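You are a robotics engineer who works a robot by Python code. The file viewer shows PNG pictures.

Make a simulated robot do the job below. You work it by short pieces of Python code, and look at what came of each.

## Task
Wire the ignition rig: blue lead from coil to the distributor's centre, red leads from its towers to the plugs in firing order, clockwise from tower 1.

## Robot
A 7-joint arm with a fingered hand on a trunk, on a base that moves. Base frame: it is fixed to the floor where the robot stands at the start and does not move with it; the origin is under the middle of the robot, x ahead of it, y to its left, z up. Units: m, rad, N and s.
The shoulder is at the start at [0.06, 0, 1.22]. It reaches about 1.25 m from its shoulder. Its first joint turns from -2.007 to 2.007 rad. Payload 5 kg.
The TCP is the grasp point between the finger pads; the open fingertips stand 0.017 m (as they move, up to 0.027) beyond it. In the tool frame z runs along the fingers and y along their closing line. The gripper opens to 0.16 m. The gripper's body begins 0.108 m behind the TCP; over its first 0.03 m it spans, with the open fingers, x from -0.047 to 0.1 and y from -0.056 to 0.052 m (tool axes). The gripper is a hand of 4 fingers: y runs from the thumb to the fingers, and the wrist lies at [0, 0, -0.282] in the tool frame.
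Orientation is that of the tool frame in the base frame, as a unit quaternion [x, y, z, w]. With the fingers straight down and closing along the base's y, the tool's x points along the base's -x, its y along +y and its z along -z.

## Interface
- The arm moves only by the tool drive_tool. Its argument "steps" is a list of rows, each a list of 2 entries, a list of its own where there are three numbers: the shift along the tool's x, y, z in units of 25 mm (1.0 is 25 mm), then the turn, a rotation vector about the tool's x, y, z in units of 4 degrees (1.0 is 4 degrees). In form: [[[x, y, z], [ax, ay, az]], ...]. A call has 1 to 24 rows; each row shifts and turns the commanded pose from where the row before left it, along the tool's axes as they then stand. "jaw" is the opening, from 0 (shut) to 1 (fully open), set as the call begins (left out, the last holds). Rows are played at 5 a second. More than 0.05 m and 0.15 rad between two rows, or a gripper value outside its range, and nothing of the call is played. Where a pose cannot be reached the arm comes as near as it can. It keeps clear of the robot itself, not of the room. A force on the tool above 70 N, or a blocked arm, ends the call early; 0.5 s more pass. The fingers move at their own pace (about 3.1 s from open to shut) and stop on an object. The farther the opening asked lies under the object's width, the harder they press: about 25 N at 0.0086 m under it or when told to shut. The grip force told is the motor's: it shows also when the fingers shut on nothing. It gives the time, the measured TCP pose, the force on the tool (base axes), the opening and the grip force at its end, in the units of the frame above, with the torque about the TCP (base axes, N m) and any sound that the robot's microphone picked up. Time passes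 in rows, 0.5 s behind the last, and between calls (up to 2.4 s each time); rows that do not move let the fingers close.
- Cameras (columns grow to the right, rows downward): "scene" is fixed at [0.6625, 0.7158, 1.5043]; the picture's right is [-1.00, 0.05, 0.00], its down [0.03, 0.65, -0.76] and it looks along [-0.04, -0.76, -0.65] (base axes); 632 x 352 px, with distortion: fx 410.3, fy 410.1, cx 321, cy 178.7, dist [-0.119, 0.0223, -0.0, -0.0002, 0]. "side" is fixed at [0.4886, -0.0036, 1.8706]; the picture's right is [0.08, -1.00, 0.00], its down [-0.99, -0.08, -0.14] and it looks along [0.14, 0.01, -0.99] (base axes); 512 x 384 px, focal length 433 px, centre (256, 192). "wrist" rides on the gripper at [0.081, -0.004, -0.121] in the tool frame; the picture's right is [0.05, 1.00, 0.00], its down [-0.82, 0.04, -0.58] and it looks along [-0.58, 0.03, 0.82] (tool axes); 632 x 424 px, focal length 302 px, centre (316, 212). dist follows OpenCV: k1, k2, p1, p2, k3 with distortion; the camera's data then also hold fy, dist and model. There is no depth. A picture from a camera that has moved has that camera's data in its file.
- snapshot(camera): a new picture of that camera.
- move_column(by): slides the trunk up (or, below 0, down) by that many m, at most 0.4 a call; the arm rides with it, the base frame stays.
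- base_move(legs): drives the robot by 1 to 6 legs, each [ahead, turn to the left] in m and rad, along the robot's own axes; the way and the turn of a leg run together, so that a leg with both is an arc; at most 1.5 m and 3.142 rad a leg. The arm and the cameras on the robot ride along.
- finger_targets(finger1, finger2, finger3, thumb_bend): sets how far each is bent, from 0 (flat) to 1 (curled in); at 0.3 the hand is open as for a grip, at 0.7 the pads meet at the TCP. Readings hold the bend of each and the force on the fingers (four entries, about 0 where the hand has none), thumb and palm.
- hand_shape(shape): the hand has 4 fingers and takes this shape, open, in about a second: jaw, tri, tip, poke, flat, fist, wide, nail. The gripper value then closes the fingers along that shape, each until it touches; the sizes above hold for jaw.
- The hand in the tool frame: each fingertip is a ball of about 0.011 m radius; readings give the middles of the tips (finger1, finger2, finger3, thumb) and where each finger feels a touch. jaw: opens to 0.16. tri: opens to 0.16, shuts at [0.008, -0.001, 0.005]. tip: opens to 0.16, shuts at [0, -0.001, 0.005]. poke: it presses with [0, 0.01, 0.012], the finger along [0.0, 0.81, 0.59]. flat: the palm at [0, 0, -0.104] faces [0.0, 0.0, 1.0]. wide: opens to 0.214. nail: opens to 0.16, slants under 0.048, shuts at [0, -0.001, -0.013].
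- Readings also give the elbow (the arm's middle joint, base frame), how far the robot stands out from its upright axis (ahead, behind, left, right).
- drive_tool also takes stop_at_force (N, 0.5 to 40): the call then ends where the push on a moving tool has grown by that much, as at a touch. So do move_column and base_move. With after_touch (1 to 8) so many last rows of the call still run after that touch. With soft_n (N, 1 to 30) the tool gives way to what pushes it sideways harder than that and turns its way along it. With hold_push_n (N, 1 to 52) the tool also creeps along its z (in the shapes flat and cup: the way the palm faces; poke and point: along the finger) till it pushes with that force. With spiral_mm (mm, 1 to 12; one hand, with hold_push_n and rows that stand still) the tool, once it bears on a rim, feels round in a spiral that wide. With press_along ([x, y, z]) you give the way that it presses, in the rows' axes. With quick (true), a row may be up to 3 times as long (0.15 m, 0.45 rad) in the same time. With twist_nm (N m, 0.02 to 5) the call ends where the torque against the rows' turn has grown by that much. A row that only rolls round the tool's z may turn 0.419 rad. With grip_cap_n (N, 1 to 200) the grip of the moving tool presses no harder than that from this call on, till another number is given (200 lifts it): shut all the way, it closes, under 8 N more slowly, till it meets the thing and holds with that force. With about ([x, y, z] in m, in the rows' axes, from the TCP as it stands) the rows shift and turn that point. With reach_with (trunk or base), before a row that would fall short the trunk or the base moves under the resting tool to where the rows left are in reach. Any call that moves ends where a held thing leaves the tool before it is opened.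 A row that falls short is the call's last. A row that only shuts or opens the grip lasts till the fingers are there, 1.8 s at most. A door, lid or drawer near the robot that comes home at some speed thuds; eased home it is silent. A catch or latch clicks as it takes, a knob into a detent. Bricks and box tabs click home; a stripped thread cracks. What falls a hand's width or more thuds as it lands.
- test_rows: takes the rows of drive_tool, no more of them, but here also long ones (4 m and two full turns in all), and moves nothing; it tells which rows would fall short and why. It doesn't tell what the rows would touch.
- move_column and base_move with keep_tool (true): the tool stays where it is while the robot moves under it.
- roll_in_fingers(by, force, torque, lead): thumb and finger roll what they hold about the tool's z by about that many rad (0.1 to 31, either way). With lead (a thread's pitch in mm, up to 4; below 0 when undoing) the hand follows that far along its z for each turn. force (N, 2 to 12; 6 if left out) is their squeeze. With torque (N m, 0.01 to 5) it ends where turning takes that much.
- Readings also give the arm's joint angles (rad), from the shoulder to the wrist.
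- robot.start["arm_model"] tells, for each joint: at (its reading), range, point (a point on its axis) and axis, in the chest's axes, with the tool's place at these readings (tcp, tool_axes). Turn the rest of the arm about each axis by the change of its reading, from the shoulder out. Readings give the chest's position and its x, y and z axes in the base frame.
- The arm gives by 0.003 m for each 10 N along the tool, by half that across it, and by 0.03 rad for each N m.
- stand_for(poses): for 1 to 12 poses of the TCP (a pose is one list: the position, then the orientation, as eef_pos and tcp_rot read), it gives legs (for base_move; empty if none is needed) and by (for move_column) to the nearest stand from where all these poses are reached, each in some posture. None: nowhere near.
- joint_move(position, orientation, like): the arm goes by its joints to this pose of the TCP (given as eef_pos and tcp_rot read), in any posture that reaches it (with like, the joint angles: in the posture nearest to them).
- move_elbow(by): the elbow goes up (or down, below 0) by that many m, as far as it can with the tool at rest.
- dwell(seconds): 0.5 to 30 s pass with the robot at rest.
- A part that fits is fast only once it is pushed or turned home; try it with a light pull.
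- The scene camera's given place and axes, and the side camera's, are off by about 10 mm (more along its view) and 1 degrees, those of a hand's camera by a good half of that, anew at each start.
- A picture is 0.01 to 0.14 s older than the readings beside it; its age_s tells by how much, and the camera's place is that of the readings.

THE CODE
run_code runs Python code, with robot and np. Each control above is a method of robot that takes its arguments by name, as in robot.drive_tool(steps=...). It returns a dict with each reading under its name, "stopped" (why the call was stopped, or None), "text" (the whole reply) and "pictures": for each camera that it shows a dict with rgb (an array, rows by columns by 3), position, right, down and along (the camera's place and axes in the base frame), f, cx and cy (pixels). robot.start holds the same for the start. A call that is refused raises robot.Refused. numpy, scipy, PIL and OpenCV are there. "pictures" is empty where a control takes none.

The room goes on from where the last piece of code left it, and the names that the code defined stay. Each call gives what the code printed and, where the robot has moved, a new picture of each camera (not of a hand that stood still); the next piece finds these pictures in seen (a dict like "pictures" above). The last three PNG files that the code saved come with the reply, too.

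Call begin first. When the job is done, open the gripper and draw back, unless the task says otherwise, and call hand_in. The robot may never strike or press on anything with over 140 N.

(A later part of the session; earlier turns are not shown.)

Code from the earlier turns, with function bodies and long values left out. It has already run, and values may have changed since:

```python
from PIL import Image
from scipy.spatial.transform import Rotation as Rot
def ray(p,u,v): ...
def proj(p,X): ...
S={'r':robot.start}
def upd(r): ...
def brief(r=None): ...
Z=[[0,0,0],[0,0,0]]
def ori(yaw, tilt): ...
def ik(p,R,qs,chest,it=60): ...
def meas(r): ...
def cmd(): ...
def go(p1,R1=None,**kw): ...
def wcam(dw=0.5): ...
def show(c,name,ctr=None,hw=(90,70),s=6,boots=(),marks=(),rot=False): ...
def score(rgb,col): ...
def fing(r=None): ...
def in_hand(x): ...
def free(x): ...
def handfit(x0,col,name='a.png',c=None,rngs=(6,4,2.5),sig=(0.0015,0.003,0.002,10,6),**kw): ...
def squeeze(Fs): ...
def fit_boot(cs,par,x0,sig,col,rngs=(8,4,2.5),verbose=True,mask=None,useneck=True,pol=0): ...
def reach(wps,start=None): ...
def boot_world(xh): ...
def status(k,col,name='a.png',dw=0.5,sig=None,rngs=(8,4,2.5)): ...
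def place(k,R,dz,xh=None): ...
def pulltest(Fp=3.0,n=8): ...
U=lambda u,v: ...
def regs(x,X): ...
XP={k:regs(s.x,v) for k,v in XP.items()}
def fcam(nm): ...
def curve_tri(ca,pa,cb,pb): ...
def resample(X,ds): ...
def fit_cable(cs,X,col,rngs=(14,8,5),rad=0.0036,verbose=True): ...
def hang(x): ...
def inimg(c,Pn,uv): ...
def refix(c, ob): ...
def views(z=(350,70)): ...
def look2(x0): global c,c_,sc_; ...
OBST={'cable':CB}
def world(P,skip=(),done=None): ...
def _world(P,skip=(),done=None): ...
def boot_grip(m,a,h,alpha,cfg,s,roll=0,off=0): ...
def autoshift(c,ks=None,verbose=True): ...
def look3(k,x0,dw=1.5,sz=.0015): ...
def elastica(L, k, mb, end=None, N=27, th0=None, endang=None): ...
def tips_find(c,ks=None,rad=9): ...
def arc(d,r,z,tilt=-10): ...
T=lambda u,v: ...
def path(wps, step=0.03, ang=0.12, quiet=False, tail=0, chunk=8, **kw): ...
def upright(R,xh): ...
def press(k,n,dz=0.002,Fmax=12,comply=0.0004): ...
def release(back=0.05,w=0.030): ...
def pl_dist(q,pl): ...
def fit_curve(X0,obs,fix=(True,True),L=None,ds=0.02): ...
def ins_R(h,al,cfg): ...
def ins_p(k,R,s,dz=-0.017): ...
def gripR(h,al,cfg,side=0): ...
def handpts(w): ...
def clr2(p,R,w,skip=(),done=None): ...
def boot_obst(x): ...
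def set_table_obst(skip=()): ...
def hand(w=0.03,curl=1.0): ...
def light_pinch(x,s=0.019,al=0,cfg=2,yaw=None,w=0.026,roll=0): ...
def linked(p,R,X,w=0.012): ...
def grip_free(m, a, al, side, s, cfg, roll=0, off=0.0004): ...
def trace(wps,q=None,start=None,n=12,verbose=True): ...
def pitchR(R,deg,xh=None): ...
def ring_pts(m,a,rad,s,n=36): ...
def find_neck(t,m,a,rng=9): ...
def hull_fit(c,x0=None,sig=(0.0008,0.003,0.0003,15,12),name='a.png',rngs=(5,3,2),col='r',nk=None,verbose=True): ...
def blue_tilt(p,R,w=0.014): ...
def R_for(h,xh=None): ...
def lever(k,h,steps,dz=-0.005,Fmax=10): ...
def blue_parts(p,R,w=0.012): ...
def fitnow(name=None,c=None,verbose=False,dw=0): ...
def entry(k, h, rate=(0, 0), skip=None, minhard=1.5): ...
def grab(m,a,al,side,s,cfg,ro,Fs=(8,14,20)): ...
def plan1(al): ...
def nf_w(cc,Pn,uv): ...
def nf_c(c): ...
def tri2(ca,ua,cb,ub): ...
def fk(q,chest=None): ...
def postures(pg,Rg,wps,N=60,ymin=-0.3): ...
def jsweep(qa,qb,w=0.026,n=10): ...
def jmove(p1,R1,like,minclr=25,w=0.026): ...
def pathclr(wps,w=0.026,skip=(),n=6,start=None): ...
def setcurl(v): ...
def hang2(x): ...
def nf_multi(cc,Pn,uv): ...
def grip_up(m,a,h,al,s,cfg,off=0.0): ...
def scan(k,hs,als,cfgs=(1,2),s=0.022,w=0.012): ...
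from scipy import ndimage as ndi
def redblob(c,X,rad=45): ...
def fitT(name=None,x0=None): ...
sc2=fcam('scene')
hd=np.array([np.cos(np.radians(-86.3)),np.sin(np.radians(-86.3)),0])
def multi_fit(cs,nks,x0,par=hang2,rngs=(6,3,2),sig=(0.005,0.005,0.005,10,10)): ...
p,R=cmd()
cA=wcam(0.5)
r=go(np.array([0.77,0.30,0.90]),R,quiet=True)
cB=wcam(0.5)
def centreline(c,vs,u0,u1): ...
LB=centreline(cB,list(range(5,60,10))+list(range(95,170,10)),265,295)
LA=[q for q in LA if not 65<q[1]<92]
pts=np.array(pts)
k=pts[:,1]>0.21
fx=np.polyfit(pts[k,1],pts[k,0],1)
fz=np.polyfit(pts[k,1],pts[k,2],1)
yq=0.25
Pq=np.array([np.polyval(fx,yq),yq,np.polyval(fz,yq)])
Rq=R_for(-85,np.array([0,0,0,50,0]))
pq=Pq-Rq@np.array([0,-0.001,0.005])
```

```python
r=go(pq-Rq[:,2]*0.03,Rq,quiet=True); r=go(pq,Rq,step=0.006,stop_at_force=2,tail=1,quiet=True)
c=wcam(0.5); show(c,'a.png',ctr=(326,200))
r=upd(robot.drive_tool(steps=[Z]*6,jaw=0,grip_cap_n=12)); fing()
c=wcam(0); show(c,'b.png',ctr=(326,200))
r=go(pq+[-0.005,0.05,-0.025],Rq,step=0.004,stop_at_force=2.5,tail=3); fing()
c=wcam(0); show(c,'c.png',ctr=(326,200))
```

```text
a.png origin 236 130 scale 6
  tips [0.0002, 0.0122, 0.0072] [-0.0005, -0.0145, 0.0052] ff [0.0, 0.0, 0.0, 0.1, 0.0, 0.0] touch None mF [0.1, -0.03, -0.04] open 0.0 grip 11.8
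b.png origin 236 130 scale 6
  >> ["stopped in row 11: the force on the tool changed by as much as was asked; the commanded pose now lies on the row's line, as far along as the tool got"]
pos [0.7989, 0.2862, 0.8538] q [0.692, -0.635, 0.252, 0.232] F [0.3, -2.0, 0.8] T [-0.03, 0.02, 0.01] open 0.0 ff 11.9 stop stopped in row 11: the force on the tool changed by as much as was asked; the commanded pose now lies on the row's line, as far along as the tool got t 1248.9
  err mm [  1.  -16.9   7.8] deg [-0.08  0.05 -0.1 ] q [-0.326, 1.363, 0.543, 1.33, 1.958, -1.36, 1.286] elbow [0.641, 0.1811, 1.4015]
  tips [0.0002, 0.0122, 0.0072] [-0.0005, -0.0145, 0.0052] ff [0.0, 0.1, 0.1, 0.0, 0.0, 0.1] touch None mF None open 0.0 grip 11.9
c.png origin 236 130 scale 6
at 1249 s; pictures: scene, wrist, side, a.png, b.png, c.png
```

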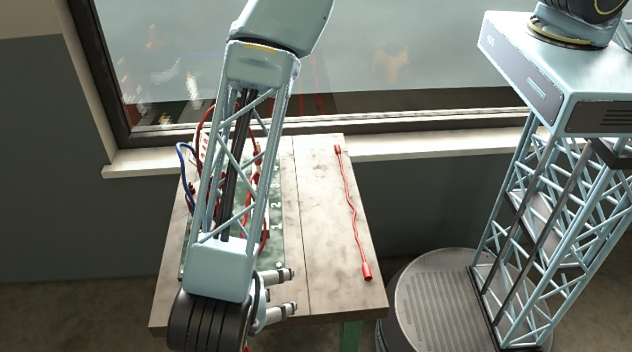

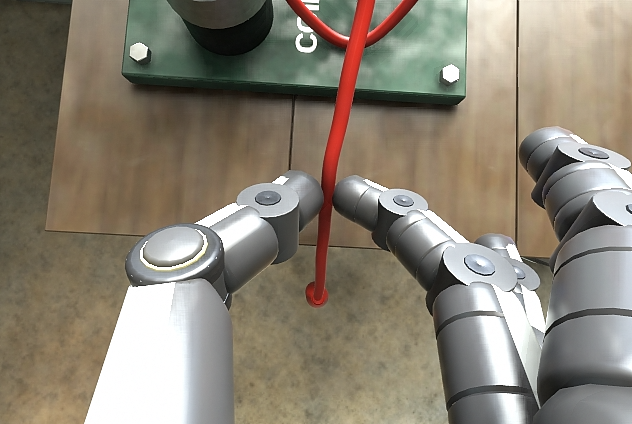

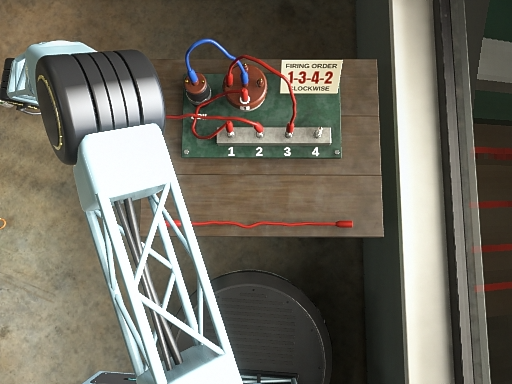

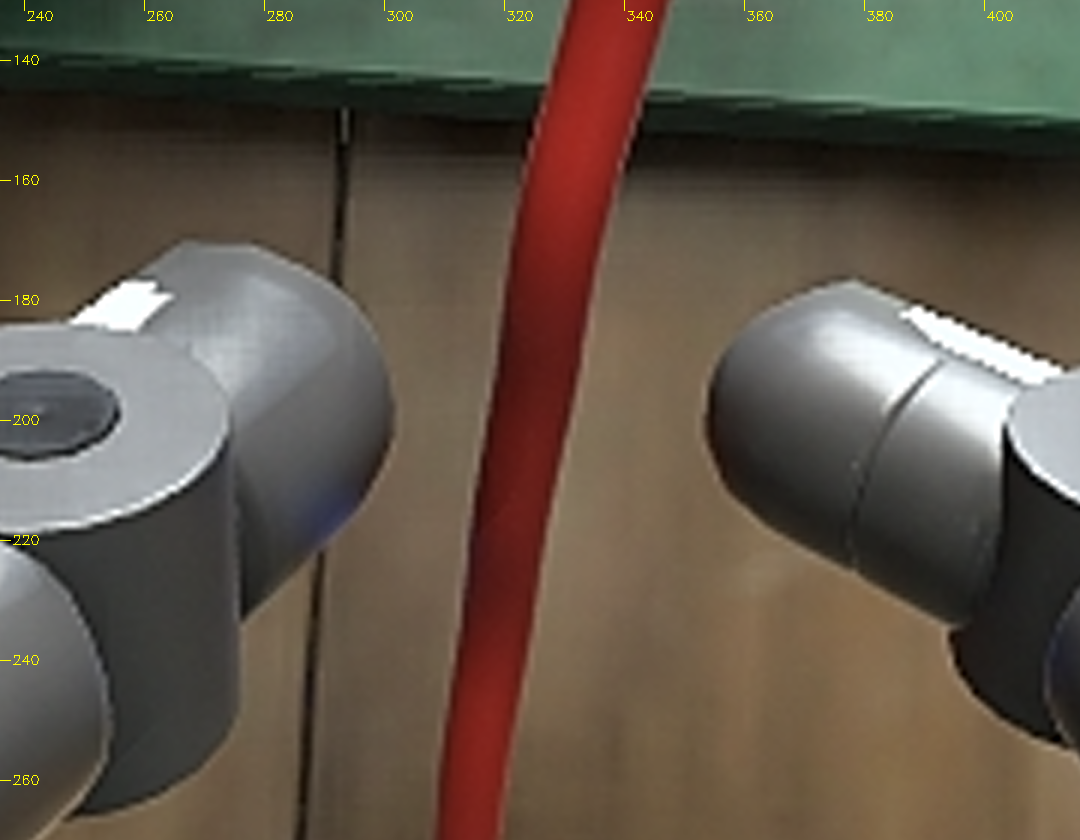

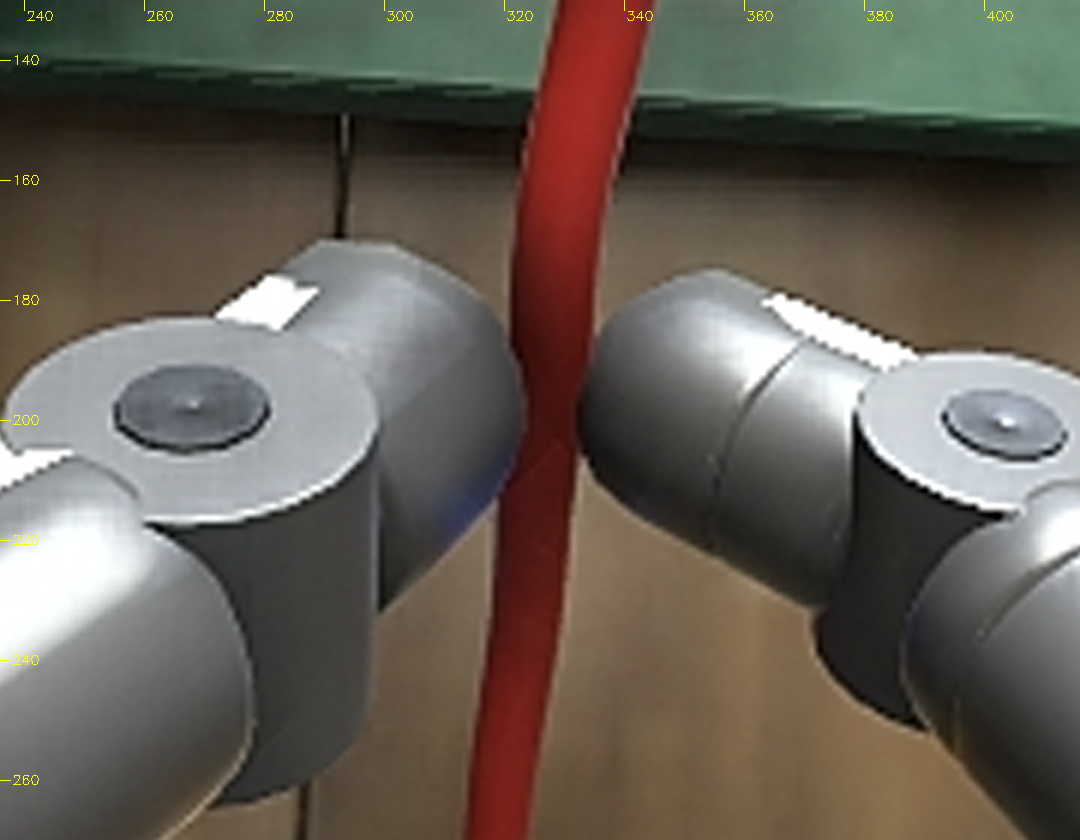

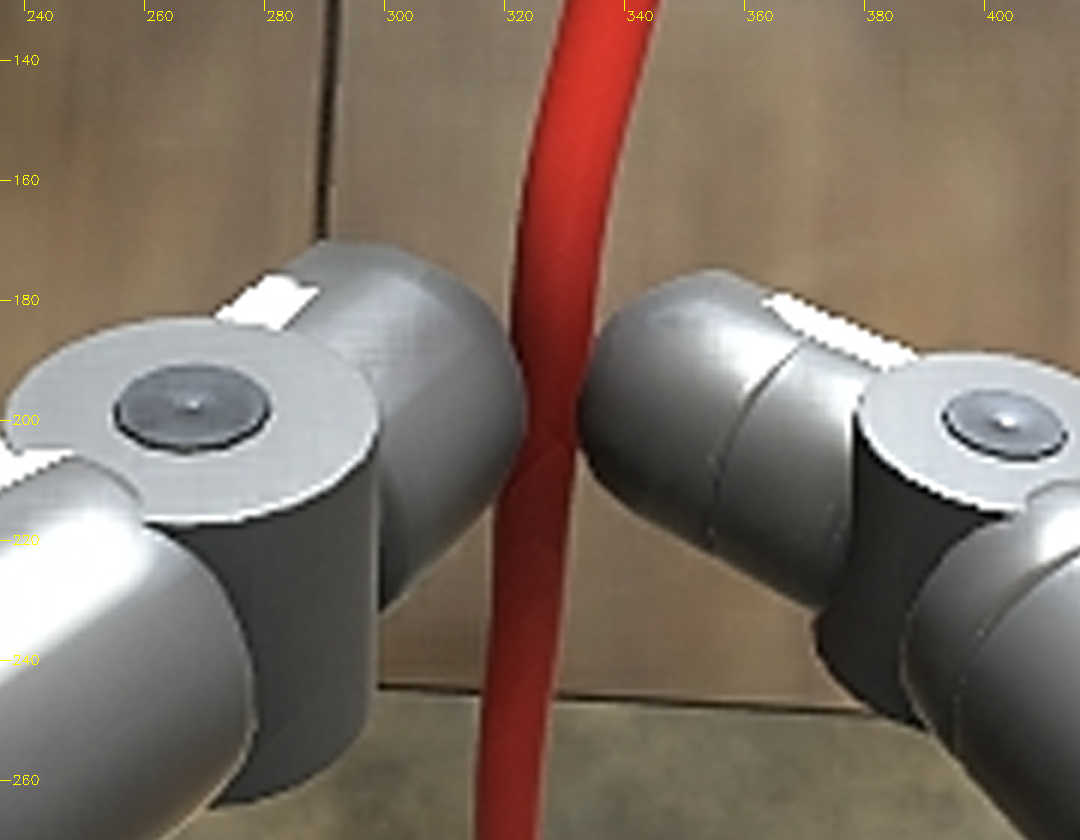

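```python
r=upd(robot.dwell(seconds=3)); print(r['mean force'])
p,R=cmd(); r=go(p+[0,-0.007,-0.017],R,step=0.003,stop_at_force=2.5,tail=3); fing()
p,R=cmd(); r=go(p+[0,-0.012,0.004],R,step=0.002,tail=2,quiet=True); fing()
r=upd(robot.drive_tool(steps=[Z]*6,jaw=0.028/0.16,grip_cap_n=200))
p,R=cmd(); r=go(p-R[:,2]*0.03,R,step=0.008,quiet=True)
r=go(np.array([0.80,0.365,0.825]),R_for(-86.3,np.array([0,0,0,45,0])),quiet=True)
cA=wcam(0.5); show(cA,'a.png',ctr=(326,170),hw=(90,80))
```

```text
[-0.11, -2.08, 0.85]
pos [0.7988, 0.2789, 0.8374] q [0.692, -0.635, 0.251, 0.232] F [0.7, -1.2, 0.3] T [-0.01, 0.01, -0.02] open 0.0 ff 12.1 stop None t 1255.5
  err mm [-0.1 -0.3  0.6] deg [ 0.07  0.08 -0.03] q [-0.323, 1.384, 0.532, 1.323, 1.948, -1.344, 1.292] elbow [0.6443, 0.1788, 1.3922]
  tips [0.0002, 0.0122, 0.0072] [-0.0005, -0.0145, 0.0052] ff [0.0, 0.0, 0.0, 0.1, 0.0, 0.0] touch None mF [-0.17, -1.62, 1.39] open 0.0 grip 12.1
  tips [0.0002, 0.0122, 0.0072] [-0.0005, -0.0145, 0.0052] ff [0.1, 0.0, 0.0, 0.0, 0.1, 0.1] touch None mF [-0.29, 0.27, 0.26] open 0.0 grip 11.8
a.png origin 236 90 scale 6
at 1262 s; pictures: scene, wrist, side, a.png
```

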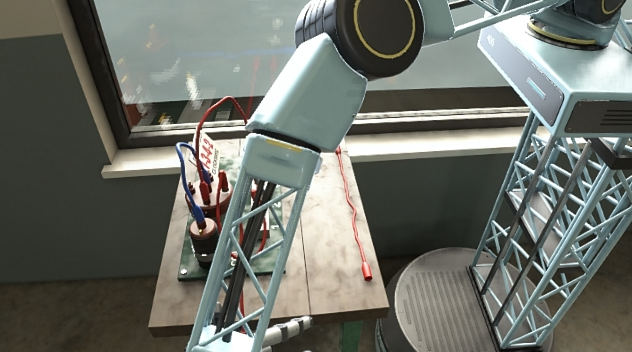

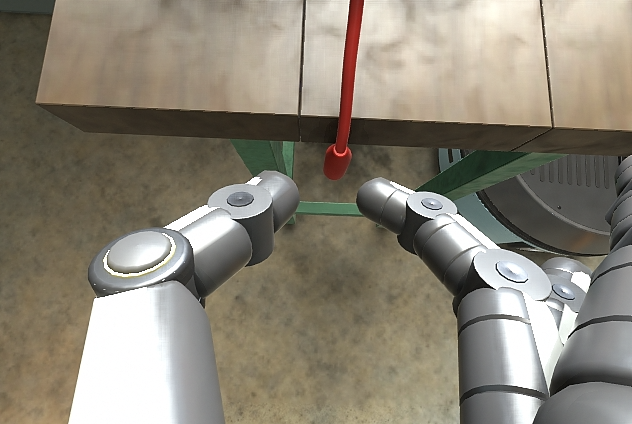

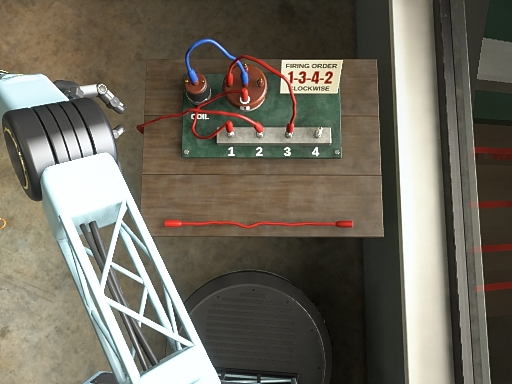

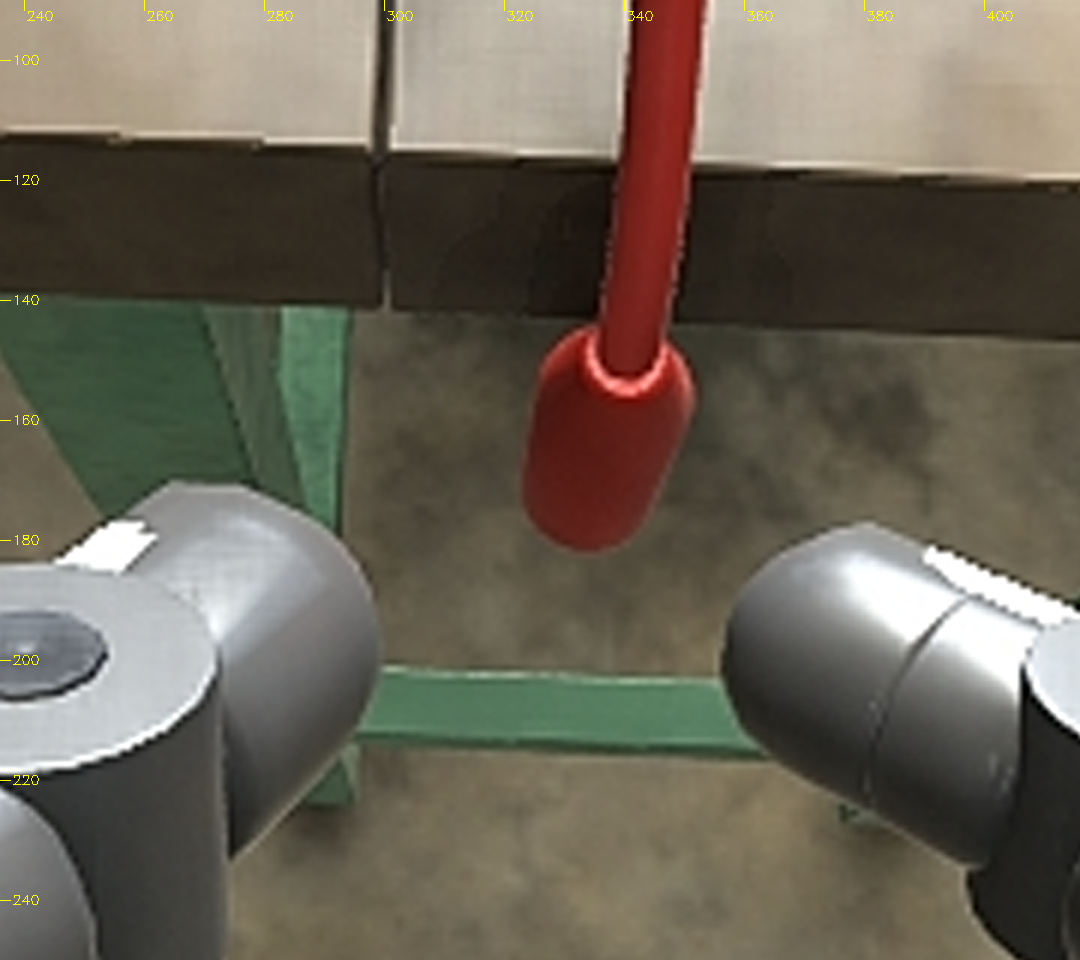

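```python
p,R=cmd()
r=go(p+R[:,1]*0.04+[0,0.0,-0.02],R,quiet=True); cB=wcam(0.5)
r=go(p-R[:,1]*0.035+[0,0.02,-0.03],R,quiet=True); cC=wcam(0.5)
def neck_auto(c,x,par=hang2):
    m,a=par(x); return find_neck(c,m,a,rng=7)
x0=np.array([0.7935,0.322,0.7485,0,0])
xh_=multi_fit([cA,cB,cC],[(340.2,150),None,None],x0,rngs=(10,5,2.5),sig=(0.005,0.005,0.005,2,2)); mh,ah=hang2(xh_); print(mh,ah,'gap to side',mh[1]-(0.288+(mh[0]-0.516)*0.064))
show(cB,'a.png',ctr=proj(cB,mh-ah*0.02),hw=(50,45),s=7,boots=[(mh,ah)]); show(cC,'b.png',ctr=proj(cC,mh-ah*0.02),hw=(50,45),s=7,boots=[(mh,ah)])
setcurl(0)
for al in (40,45,50,55,60): print(al,[(h_,s_,clr2(*grip_up(mh,ah,h_,al,s_,2),0.024)[0]) for s_ in (0.022,0.025) for h_ in (-86.3,-89)])
```

```text
multi [ 0.7947  0.3218  0.75    0.719  -0.4981] neck res [-0.3 -1. ] n [40, 44, 45]
[0.7947 0.3218 0.75  ] [ 0.0125 -0.0087 -0.9999] gap to side 0.01599322942381537
a.png origin 224 100 scale 7
b.png origin 352 69 scale 7
40 [(-86.3, 0.022, (-1.1, 'ttip', 'table')), (-89, 0.022, (-2.3, 'ttip', 'table')), (-86.3, 0.025, (-1.1, 'ttip', 'table')), (-89, 0.025, (-2.3, 'ttip', 'table'))]
45 [(-86.3, 0.022, (-1.3, 'f1', 'table')), (-89, 0.022, (-2.0, 'ttip', 'table')), (-86.3, 0.025, (-0.8, 'ttip', 'table')), (-89, 0.025, (-1.9, 'ttip', 'table'))]
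50 [(-86.3, 0.022, (-3.7, 'f1', 'table')), (-89, 0.022, (-1.5, 'ttip', 'table')), (-86.3, 0.025, (-1.0, 'f1', 'table')), (-89, 0.025, (-1.5, 'ttip', 'table'))]
55 [(-86.3, 0.022, (-5.8, 'f1', 'table')), (-89, 0.022, (-2.5, 'f1', 'table')), (-86.3, 0.025, (-2.8, 'f1', 'table')), (-89, 0.025, (-1.0, 'ttip', 'table'))]
60 [(-86.3, 0.022, (-7.1, 'f1', 'table')), (-89, 0.022, (-5.5, 'f1', 'table')), (-86.3, 0.025, (-4.1, 'f1', 'table')), (-89, 0.025, (-3.1, 'f1', 'table'))]
at 1267 s; pictures: scene, wrist, side, a.png, b.png
```

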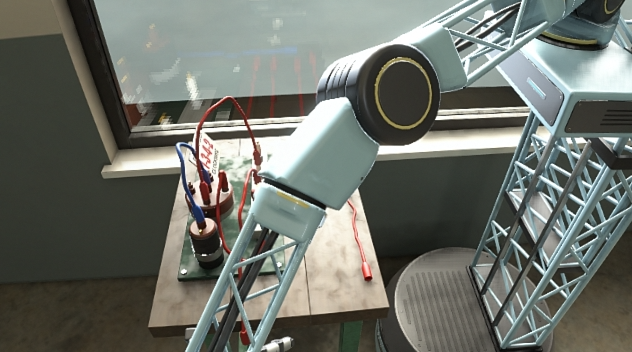

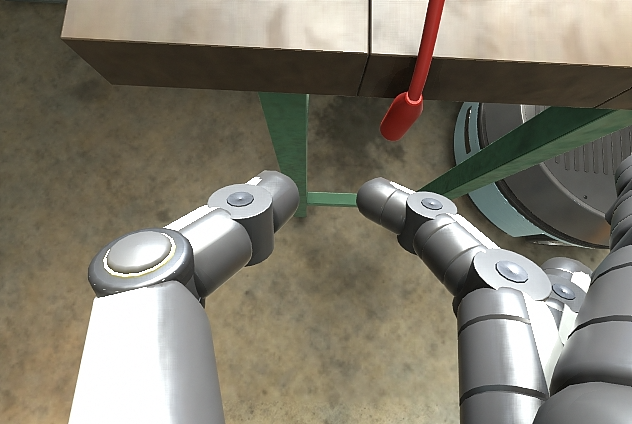

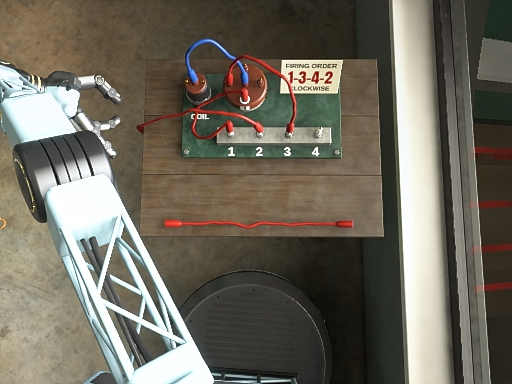

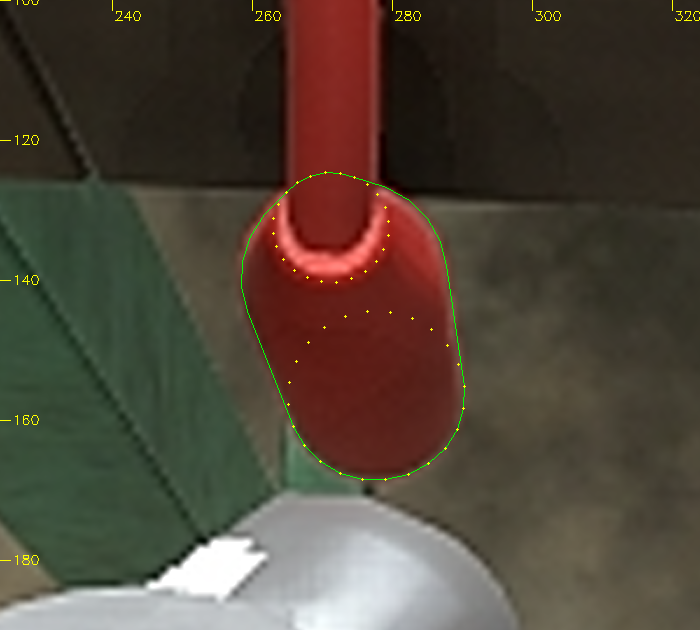

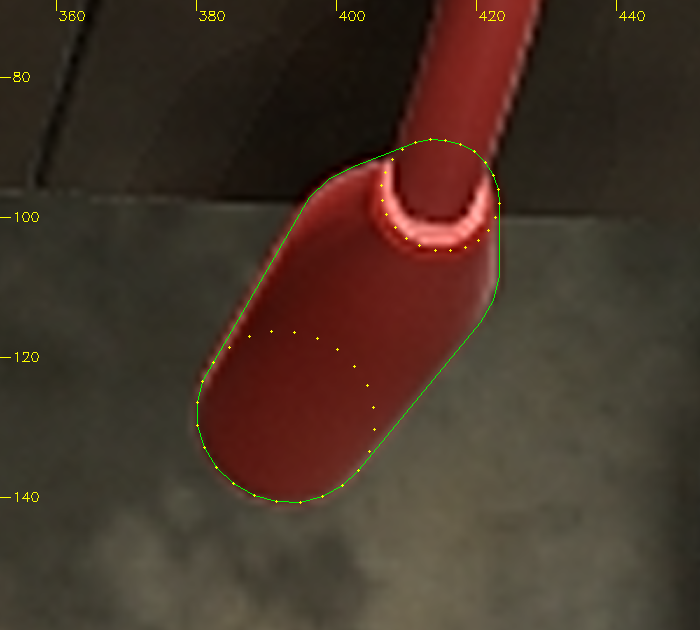

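```python
def touch_off(al=None):
    r=S['r']; al=np.radians(S['xh'][3] if al is None else al); sg=-1 if S['cfg']==2 else 1; n=np.array([-sg*np.sin(al),0,np.cos(al)])
    t=r.get('touch')
    if not t or t[1] is None or t[3] is None: return None
    d1=(np.array(t[1])-r['fingertips'][1])@n; d3=(np.array(t[3])-r['fingertips'][3])@n
    return round(float((d1+d3)/2*1.77*1000),1)
S['cfg']=2; h0=-85.3; pg,Rg=grip_up(mh,ah,h0,45,0.0245,2); hd=np.array([np.cos(np.radians(h0)),np.sin(np.radians(h0)),0])
r=go(pg-hd*0.03+[0,0,0.012],Rg,step=0.015,jaw=0.024/0.16,quiet=True)
r=go(pg-hd*0.007,Rg,step=0.005,stop_at_force=2,quiet=True)
r=go(pg+hd*0.0005,Rg,step=0.001,stop_at_force=3,tail=1,quiet=True); fing(); print('short by',((pg-cmd()[0])@hd*1000).round(1))
S['xh']=np.array([0.001,0,0.0245,45,0])
r=upd(robot.drive_tool(steps=[Z]*8,jaw=0,grip_cap_n=3)); fing(); print('off',touch_off())
gap=r['fingertips'][1][1]-r['fingertips'][3][1]; print('gap',round(gap*1000,1))
p,R=cmd(); r=go(p-hd*0.006+[0,0,0.004],R,step=0.003,tail=2,quiet=True); fing(); print('off',touch_off())
x=fitnow('a.png',verbose=True)
```

```text
tips [-0.0003, 0.0221, 0.0056] [-0.0007, -0.0248, 0.0047] ff [0.0, 0.0, 0.0, 0.0, 0.0, 0.0] touch None mF None open 0.0247 grip 0.1
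short by -0.3
  tips [-0.0001, 0.0169, 0.0077] [0.0002, -0.0198, 0.0045] ff [4.1, 3.1, 0.1, 0.1, 3.2, 0.1] touch [[0.0275, 0.117, 0.0008], [-0.0014, 0.008, 0.0067], None, [-0.001, -0.0102, 0.0038]] mF [-0.69, 0.73, 1.76] open 0.0136 grip 3.0
off -2.6
gap 36.7
  tips [-0.0001, 0.0169, 0.0077] [0.0002, -0.0198, 0.0045] ff [1.2, 3.1, 0.0, 0.1, 3.2, 0.0] touch [[0.0299, 0.1134, 0.0039], [-0.0007, 0.0083, 0.0056], None, [0.0, -0.0102, 0.0037]] mF [-0.27, 0.98, 0.6] open 0.0136 grip 2.9
off -2.3
hull [ 0.0002 -0.0002  0.0246 44.8358  0.5001] neck [329.  191.4] q 0.51 n 32 med 0.24
a.png origin 280 158 scale 10
t 1274.9 xh [ 0.0002 -0.0002  0.0246 44.8358  0.5001]
at 1275 s; pictures: scene, wrist, side, a.png
```

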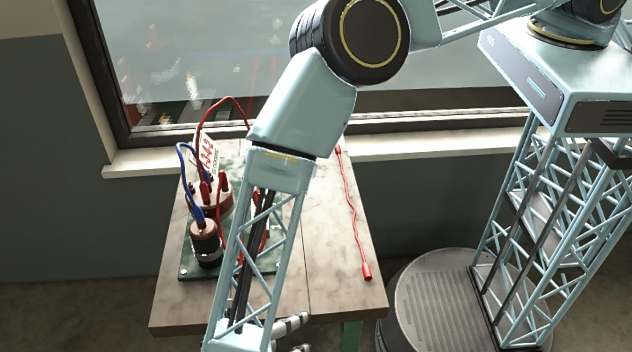

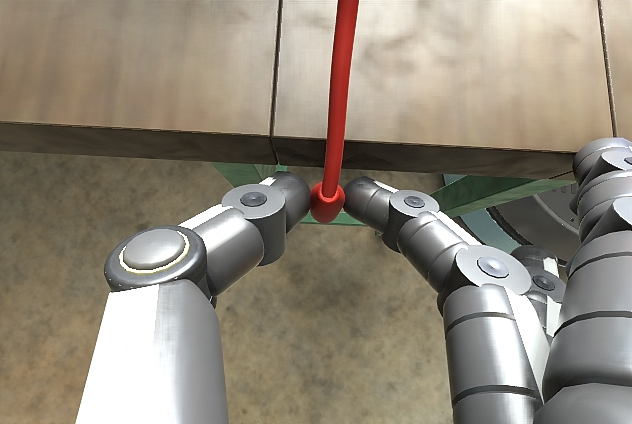

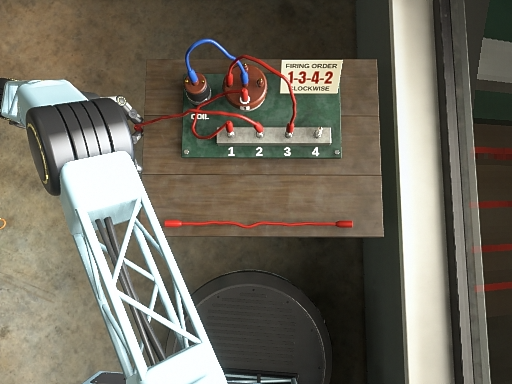

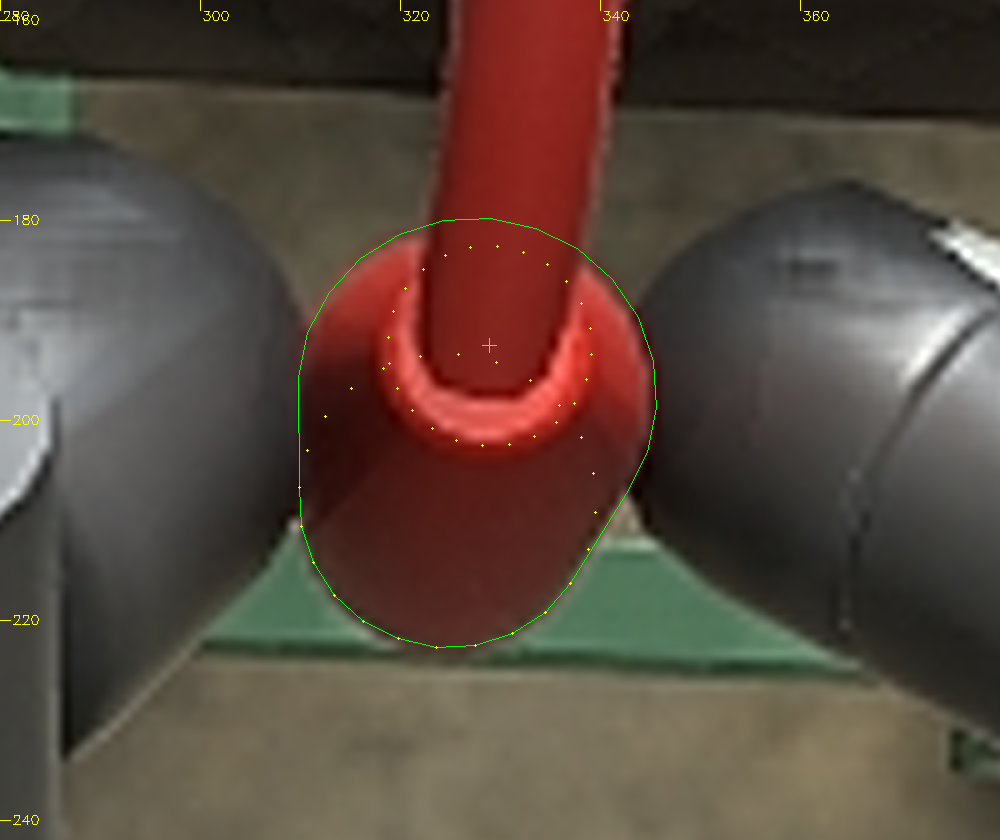

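```python
p,R=cmd(); r=go(p-hd*0.008+[0,0,0.02],R,step=0.006,quiet=True,grip_cap_n=8); squeeze((14,20)); print('off',touch_off()); x=fitnow('a.png')
setcurl(1); R3=OBST.pop('r3'); x0=np.array([0,0,0.0245,45,0])
W3=[(np.array([0.785,0.32,0.87]),R_for(-85,x0)),(np.array([0.73,0.25,1.0]),R_for(-60,x0)),(np.array([0.715,0.12,1.11]),R_for(-25,x0)),(np.array([0.72,-0.02,1.14]),R_for(10,x0)),
    (np.array([0.745,-0.13,1.13]),R_for(50,x0)),(np.array([0.82,-0.14,1.11]),R_for(80,x0)),(np.array([0.89,-0.08,1.05]),R_for(105,x0)),(np.array([0.887,0.0,0.985]),R_for(105,x0)),(place('TR',R_for(105,x0),-0.018,x0),R_for(105,x0))]
trace(W3); pathclr(W3,0.012,('TR',)); print([round(float(np.linalg.norm(w[0]-XP['P2']-[0,0,0.012])),3) for w in W3])
```

```text
tips [-0.0001, 0.0161, 0.0059] [0.0005, -0.0194, 0.0036] ff [0.0, 17.8, 0.0, 0.0, 18.1, 0.0] touch [None, [-0.0011, 0.0086, 0.0053], None, [0.0003, -0.0088, 0.0031]] mF [0.11, -0.21, -0.16] open 0.0134 grip 20.3
off -1.4
a.png origin 280 158 scale 10
t 1278.2 xh [-0.0001  0.0003  0.0247 43.5942 -0.0226]
   [0.78 0.32 0.87] q [-0.4   1.39  0.55  1.25  1.97 -1.48  1.29] elbow [0.63 0.22 1.39] err 0.1
   [0.73 0.25 1.  ] q [-0.3   1.01  0.58  1.89  1.75 -1.31  1.29] elbow [0.59 0.15 1.57] err 0.1
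   [0.72 0.12 1.11] q [ 0.    0.59  0.58  2.44  1.18 -0.96  1.16] elbow [0.49 0.02 1.73] err 0.1
   [ 0.72 -0.02  1.14] q [ 0.72  0.45  0.62  2.57 -0.08 -0.55  1.23] elbow [ 0.38 -0.15  1.77] err 28.7
   [ 0.74 -0.13  1.13] q [ 1.57  1.28  1.37  2.18 -0.99  0.52  0.96] elbow [ 0.22 -0.48  1.47] err 28.7
   [ 0.82 -0.14  1.11] q [ 1.32  1.53  1.48  1.72 -0.82  1.11  0.36] elbow [ 0.35 -0.47  1.35] err 28.7
   [ 0.89 -0.08  1.05] q [ 0.97  1.63  1.47  1.31 -0.81  1.43 -0.02] elbow [ 0.5  -0.39  1.3 ] err 28.7
   [0.89 0.   0.98] q [ 0.91  1.7   1.42  1.37 -0.87  1.3   0.03] elbow [ 0.52 -0.36  1.27] err 28.7
   [0.89 0.01 0.94] q [ 0.89  1.75  1.39  1.35 -0.9   1.26  0.01] elbow [ 0.52 -0.35  1.24] err 28.7
    ((11.7, 'ttip', 'table'), (99, '', ''))
    ((56.2, 'f3', 'table'), (99, '', ''))
    ((99, '', ''), (99, '', ''))
    ((99, '', ''), (93.1, 'ftip', 'r2'))
    ((99, '', ''), (85.8, 'ftip', 'r2'))
    ((99, '', ''), (78.4, 'ttip', 'r2'))
    ((95.6, 'f3', 'sign'), (42.8, 'ttip', 'r2'))
    ((31.0, 'ftip', 'C'), (15.2, 'thumb', 'r2'))
    ((15.2, 'ftip', 'C'), (20.6, 'thumb', 'r2'))
[0.313, 0.26, 0.235, 0.237, 0.261, 0.251, 0.198, 0.129, 0.109]
at 1278 s; pictures: scene, wrist, side, a.png
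```

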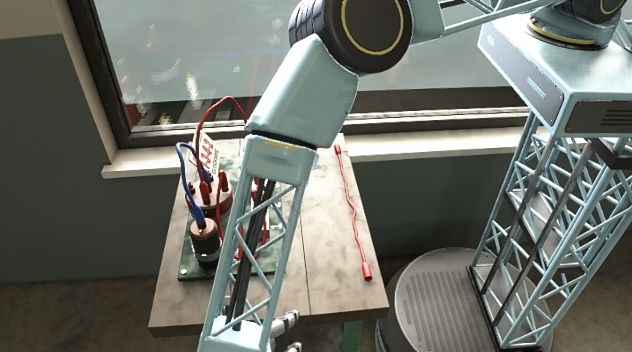

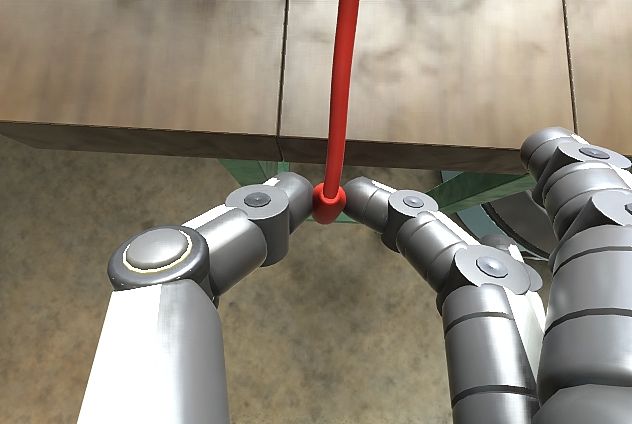

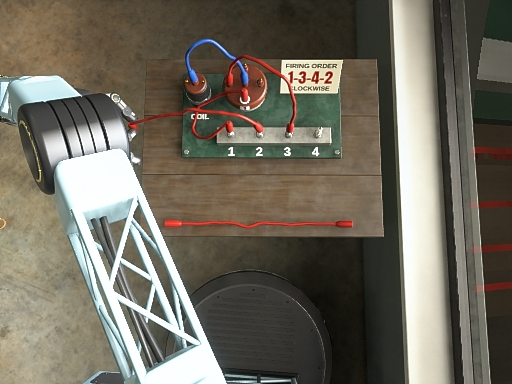

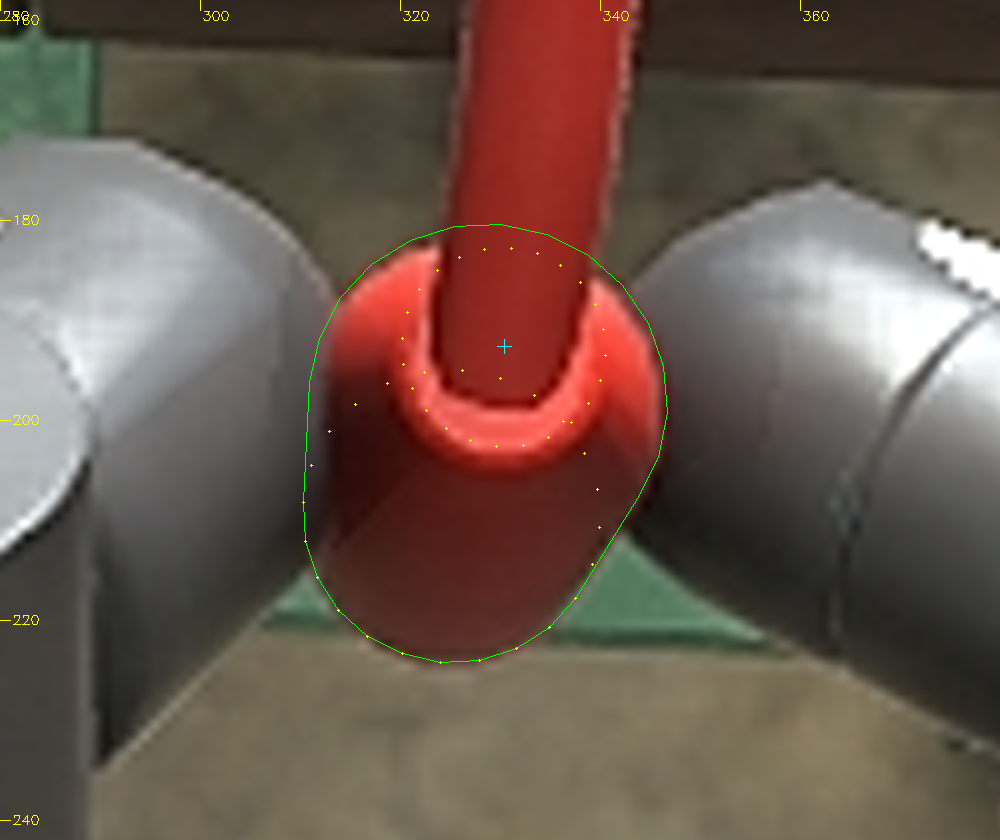

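```python
def Rtilt(h,t): return ori(h+180,-t) if S['cfg']==2 else ori(h,t)
r=path([(np.array([0.785,0.32,0.87]),Rtilt(-85,45)),(np.array([0.735,0.24,1.0]),Rtilt(-60,38))],step=0.025)
r=upd(robot.move_column(by=-0.10,keep_tool=True)); print(r['chest position'],r['eef_pos'],r['stopped'])
r=upd(robot.move_elbow(by=0.1)); print(r['elbow'],r['joint angles'],r['eef_pos']); S['cmd']=meas(r)
x=fitnow('a.png')
W3=[(np.array([0.72,0.12,1.09]),Rtilt(-25,28)),(np.array([0.715,-0.02,1.12]),Rtilt(10,25)),
    (np.array([0.745,-0.125,1.12]),Rtilt(50,28)),(np.array([0.82,-0.135,1.10]),Rtilt(80,35)),(np.array([0.89,-0.08,1.05]),Rtilt(105,45)),(np.array([0.887,0.0,0.985]),Rtilt(105,48)),(place('TR',R_for(105,x0),-0.018,x0),R_for(105,x0))]
trace(W3); pathclr(W3,0.012,('TR',))
```

```text
pos [0.7367, 0.2396, 0.9996] q [0.819, -0.473, 0.282, 0.163] F [0.8, -0.3, 0.0] T [-0.01, -0.01, 0.0] open 0.0134 ff 12.4 stop None t 1280.7
  err mm [ 1.7 -0.4 -0.4] deg [-0.01  0.01 -0.02] q [-0.223, 0.958, 0.6, 1.922, 1.775, -1.187, 1.225] elbow [0.5929, 0.1187, 1.5919]
[0.121, 0.0005, 1.2375] [0.7365, 0.2399, 1.0011] None
[0.4895, 0.1698, 1.594] [-0.468, 0.696, 0.286, 1.948, 2.089, -1.019, 0.993] [0.7359, 0.2406, 0.9991]
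a.png origin 280 158 scale 10
t 1284.5 xh [-0.0002  0.0002  0.0247 44.4542  0.1149]
   [0.72 0.12 1.09] q [-0.09  0.28  0.34  2.32  1.97 -0.49  0.31] elbow [0.36 0.03 1.71] err 0.0
   [ 0.72 -0.02  1.12] q [ 1.02  0.26  1.01  2.38  2.61 -0.23 -1.32] elbow [ 0.29 -0.11  1.71] err 0.1
   [ 0.74 -0.12  1.12] q [ 1.46  0.85  1.38  2.12  2.49 -0.66 -2.22] elbow [ 0.27 -0.37  1.56] err 0.1
   [ 0.82 -0.14  1.1 ] q [ 1.28  1.23  1.44  1.74  2.45 -1.1  -2.74] elbow [ 0.36 -0.44  1.4 ] err 0.1
   [ 0.89 -0.08  1.05] q [ 0.98  1.65  1.71  1.33  2.24 -1.59 -3.  ] elbow [ 0.5  -0.39  1.2 ] err 0.1
   [0.89 0.   0.98] q [ 0.93  1.7   1.61  1.4   2.26 -1.43 -2.99] elbow [ 0.51 -0.37  1.17] err 0.1
   [0.89 0.01 0.94] q [ 0.92  1.72  1.55  1.42  2.2  -1.37 -2.99] elbow [ 0.51 -0.37  1.16] err 0.1
    ((99, '', ''), (99, '', ''))
    ((99, '', ''), (76.7, 'f1', 'r2'))
    ((99, '', ''), (80.4, 'ftip', 'r2'))
    ((99, '', ''), (70.6, 'ttip', 'r2'))
    ((95.6, 'f3', 'sign'), (41.5, 'ttip', 'r2'))
    ((30.7, 'ftip', 'C'), (16.2, 'thumb', 'r2'))
    ((15.2, 'ftip', 'C'), (21.0, 'thumb', 'r2'))
at 1285 s; pictures: scene, wrist, side, a.png
```

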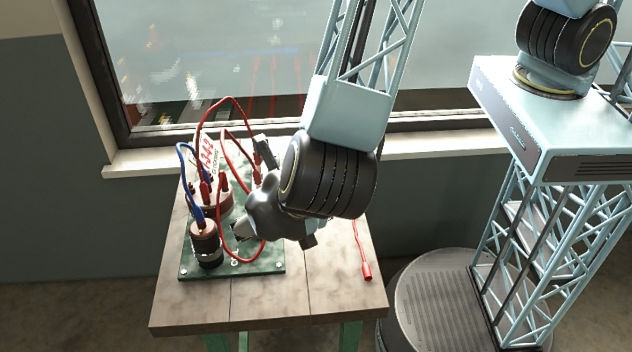

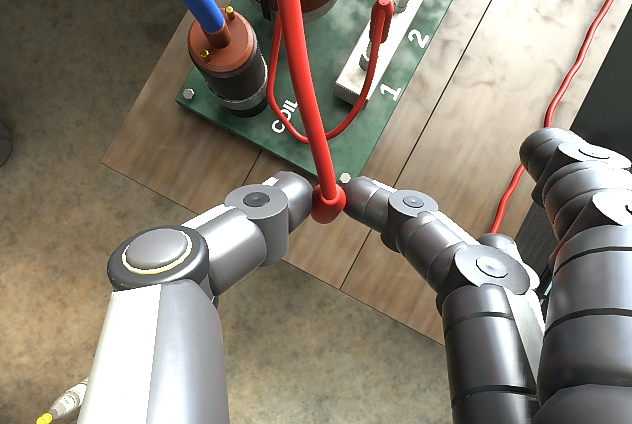

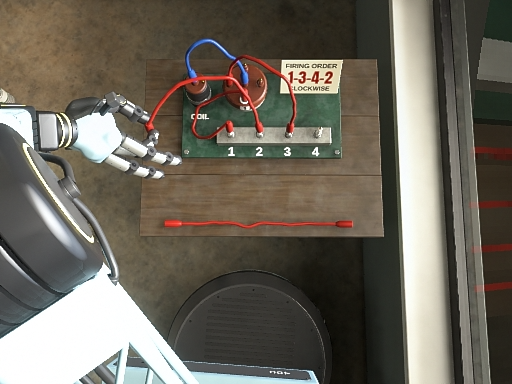

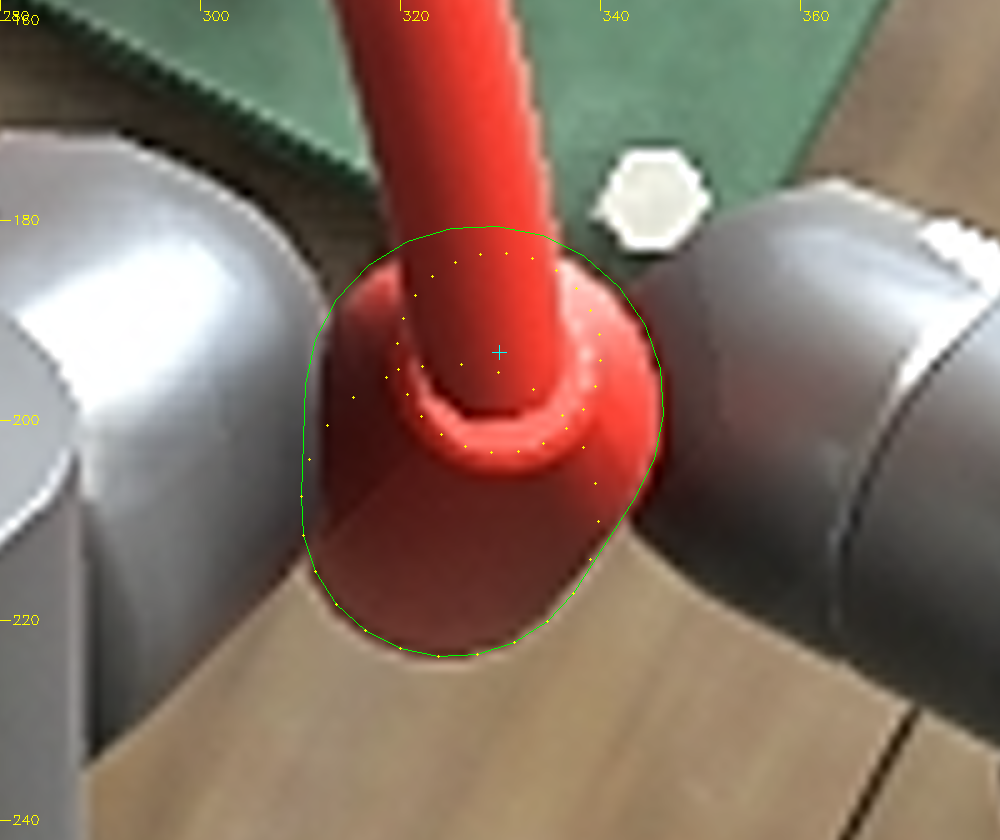

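```python
def ik_mid(p1,R1,like,iters=6):
    q=np.array(like,float)
    for i in range(iters):
        q[2]*=0.3; q,e=ik(p1,R1,q,S['r']['chest position'])
    return q,e
def jshow(qa,qb,n=6,w=0.012):
    for t in np.linspace(0,1,n+1)[1:]:
        q=np.array(qa)*(1-t)+np.array(qb)*t; p_,R_,P_,_=fk(q); m_,a_=in_hand(S['xh'])
        print('  ',p_.round(3),'axis',(R_@a_).round(2),'elbow',P_[3].round(2),clr2(p_,R_,w),'d',np.linalg.norm(p_-XP['P2']-[0,0,0.012]).round(3))
qa=np.array(S['r']['joint angles']); print(S['r']['finger_force'],S['r']['finger forces'])
Pm=(np.array([0.72,0.03,1.12]),Rtilt(-8,37)); qm,e1=ik_mid(*Pm,[0,0.3,0,2.4,1.7,-0.1,0]); 
Pb=(np.array([0.77,-0.14,1.11]),Rtilt(62,38)); qb,e2=ik_mid(*Pb,[0.4,0.4,0,2.0,1.4,0.6,-1.2])
Pc=(np.array([0.885,-0.085,1.05]),Rtilt(105,45)); qc,e3=ik_mid(*Pc,[0.4,0.8,0,1.4,1.2,1.2,-1.7])
print(qm.round(2),e1,qb.round(2),e2,qc.round(2),e3)
jshow(qa,qm); print(); jshow(qm,qb); print(); jshow(qb,qc)
trace([(np.array([0.887,0.0,0.985]),Rtilt(105,48)),(place('TR',R_for(105,x0),-0.018,x0),R_for(105,x0))],q=qc,start=Pc)
```

```text
8.7 [0.0, 8.5, 0.1, 0.0, 9.0, 0.0]
[-0.12  0.14  0.02  2.49  0.97 -0.21  0.83] 0.00010465764875940183 [ 0.51  0.47 -0.01  2.    0.88  0.93 -0.68] 6.89770622010878e-05 [ 0.34  0.91 -0.03  1.35  0.64  1.44 -0.89] 0.00018222842672016362
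   [0.778 0.199 1.032] axis [-0.02  0.12 -0.99] elbow [0.47 0.14 1.63] ((84.2, 'ttip', 'coil'), (79.3, 'ttip', 'blue')) d 0.223
   [0.802 0.16  1.062] axis [ 0.01  0.12 -0.99] elbow [0.44 0.11 1.65] ((81.3, 'ttip', 'coil'), (51.7, 'ttip', 'blue')) d 0.213
   [0.807 0.123 1.088] axis [ 0.    0.11 -0.99] elbow [0.41 0.08 1.68] ((99, '', ''), (53.3, 'ttip', 'blue')) d 0.21
   [0.795 0.089 1.107] axis [-0.03  0.09 -1.  ] elbow [0.37 0.05 1.7 ] ((99, '', ''), (44.5, 'f1', 'r2')) d 0.21
   [0.765 0.058 1.117] axis [-0.08  0.06 -1.  ] elbow [0.34 0.03 1.71] ((99, '', ''), (61.1, 'f1', 'r2')) d 0.211
   [0.72 0.03 1.12] axis [-0.15  0.02 -0.99] elbow [0.29 0.02 1.73] ((99, '', ''), (92.3, 'f1', 'r2')) d 0.217

   [0.739 0.014 1.105] axis [-0.24 -0.04 -0.97] elbow [0.32 0.   1.72] ((99, '', ''), (58.9, 'f1', 'r2')) d 0.197
   [ 0.755 -0.006  1.096] axis [-0.29 -0.09 -0.95] elbow [ 0.35 -0.01  1.71] ((99, '', ''), (43.8, 'f1', 'r2')) d 0.186
   [ 0.767 -0.032  1.092] axis [-0.3  -0.13 -0.95] elbow [ 0.37 -0.04  1.7 ] ((99, '', ''), (27.0, 'ftip', 'r2')) d 0.185
   [ 0.775 -0.063  1.093] axis [-0.25 -0.15 -0.95] elbow [ 0.39 -0.06  1.69] ((99, '', ''), (28.9, 'ftip', 'r2')) d 0.195
   [ 0.776 -0.099  1.099] axis [-0.17 -0.15 -0.97] elbow [ 0.4  -0.09  1.68] ((99, '', ''), (54.9, 'ttip', 'r2')) d 0.217
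   [ 0.77 -0.14  1.11] axis [-0.06 -0.12 -0.99] elbow [ 0.41 -0.13  1.66] ((99, '', ''), (91.9, 'ttip', 'r2')) d 0.248

   [ 0.797 -0.132  1.105] axis [-0.03 -0.1  -0.99] elbow [ 0.44 -0.14  1.64] ((99, '', ''), (72.4, 'ttip', 'r2')) d 0.24
   [ 0.821 -0.123  1.097] axis [-0.01 -0.09 -1.  ] elbow [ 0.47 -0.14  1.62] ((99, '', ''), (56.8, 'ttip', 'r2')) d 0.231
   [ 0.841 -0.113  1.088] axis [ 0.   -0.07 -1.  ] elbow [ 0.5  -0.15  1.6 ] ((99, '', ''), (46.2, 'ttip', 'r2')) d 0.223
   [ 0.859 -0.104  1.077] axis [ 0.01 -0.05 -1.  ] elbow [ 0.53 -0.15  1.57] ((99, '', ''), (41.8, 'ttip', 'r2')) d 0.215
   [ 0.873 -0.094  1.064] axis [ 0.01 -0.03 -1.  ] elbow [ 0.55 -0.14  1.54] ((99, '', ''), (43.2, 'ttip', 'r2')) d 0.206
   [ 0.885 -0.085  1.05 ] axis [ 0.   -0.01 -1.  ] elbow [ 0.58 -0.14  1.51] ((93.4, 'f3', 'sign'), (48.7, 'ttip', 'r2')) d 0.197
   [0.89 0.   0.98] q [ 0.27  0.98  0.02  1.4   0.71  1.33 -0.9 ] elbow [ 0.6  -0.12  1.48] err 0.1
   [0.89 0.01 0.94] q [ 0.24  1.02  0.01  1.42  0.71  1.23 -0.92] elbow [ 0.62 -0.11  1.46] err 0.1
at 1285 s; pictures: none, as the robot has not moved
```

```python
def jm(P,q):
    r=upd(robot.joint_move(position=[float(v) for v in P[0]],orientation=[float(v) for v in Rot.from_matrix(P[1]).as_quat()],like=[float(v) for v in q]))
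    S['cmd']=meas(r); brief(r); print('  ',r['joint angles'],r['elbow'],r['stands out']); return r
r=jm(Pm,qm); sc_a=fcam('scene')
if not r['stopped']: r=jm(Pb,qb)
fing(); print(touch_off()); x=fitnow('a.png')
sc2=fcam('scene'); show(sc_a,'b.png',ctr=(260,140),hw=(110,110),s=4); show(sc2,'c.png',ctr=(260,140),hw=(110,110),s=4)
```

```text
pos [0.7209, 0.0295, 1.1205] q [0.945, -0.067, 0.318, 0.024] F [-0.3, -0.2, 0.2] T [-0.03, -0.03, -0.02] open 0.0127 ff 9.5 stop None t 1288.4
   [-0.093, 0.141, 0.056, 2.489, 1.002, -0.215, 0.806] [0.2915, 0.0103, 1.7263] [0.631, 0.31, 0.35, 0.35]
Traceback (most recent call last):
  File "code222", line 6, in <module>
    if not r['stopped']: r=jm(Pb,qb)
                           ~~^^^^^^^
  File "code222", line 3, in jm
    r=upd(robot.joint_move(position=[float(v) for v in P[0]],orientation=[float(v) for v in Rot.from_matrix(P[1]).as_quat()],like=[float(v) for v in q]))
          ~~~~~~~~~~~~~~~~^^^^^^^^^^^^^^^^^^^^^^^^^^^^^^^^^^^^^^^^^^^^^^^^^^^^^^^^^^^^^^^^^^^^^^^^^^^^^^^^^^^^^^^^^^^^^^^^^^^^^^^^^^^^^^^^^^^^^^^^^^^^^^
Refused: it found no way there; nothing moved
at 1288 s; pictures: scene, wrist, side
```

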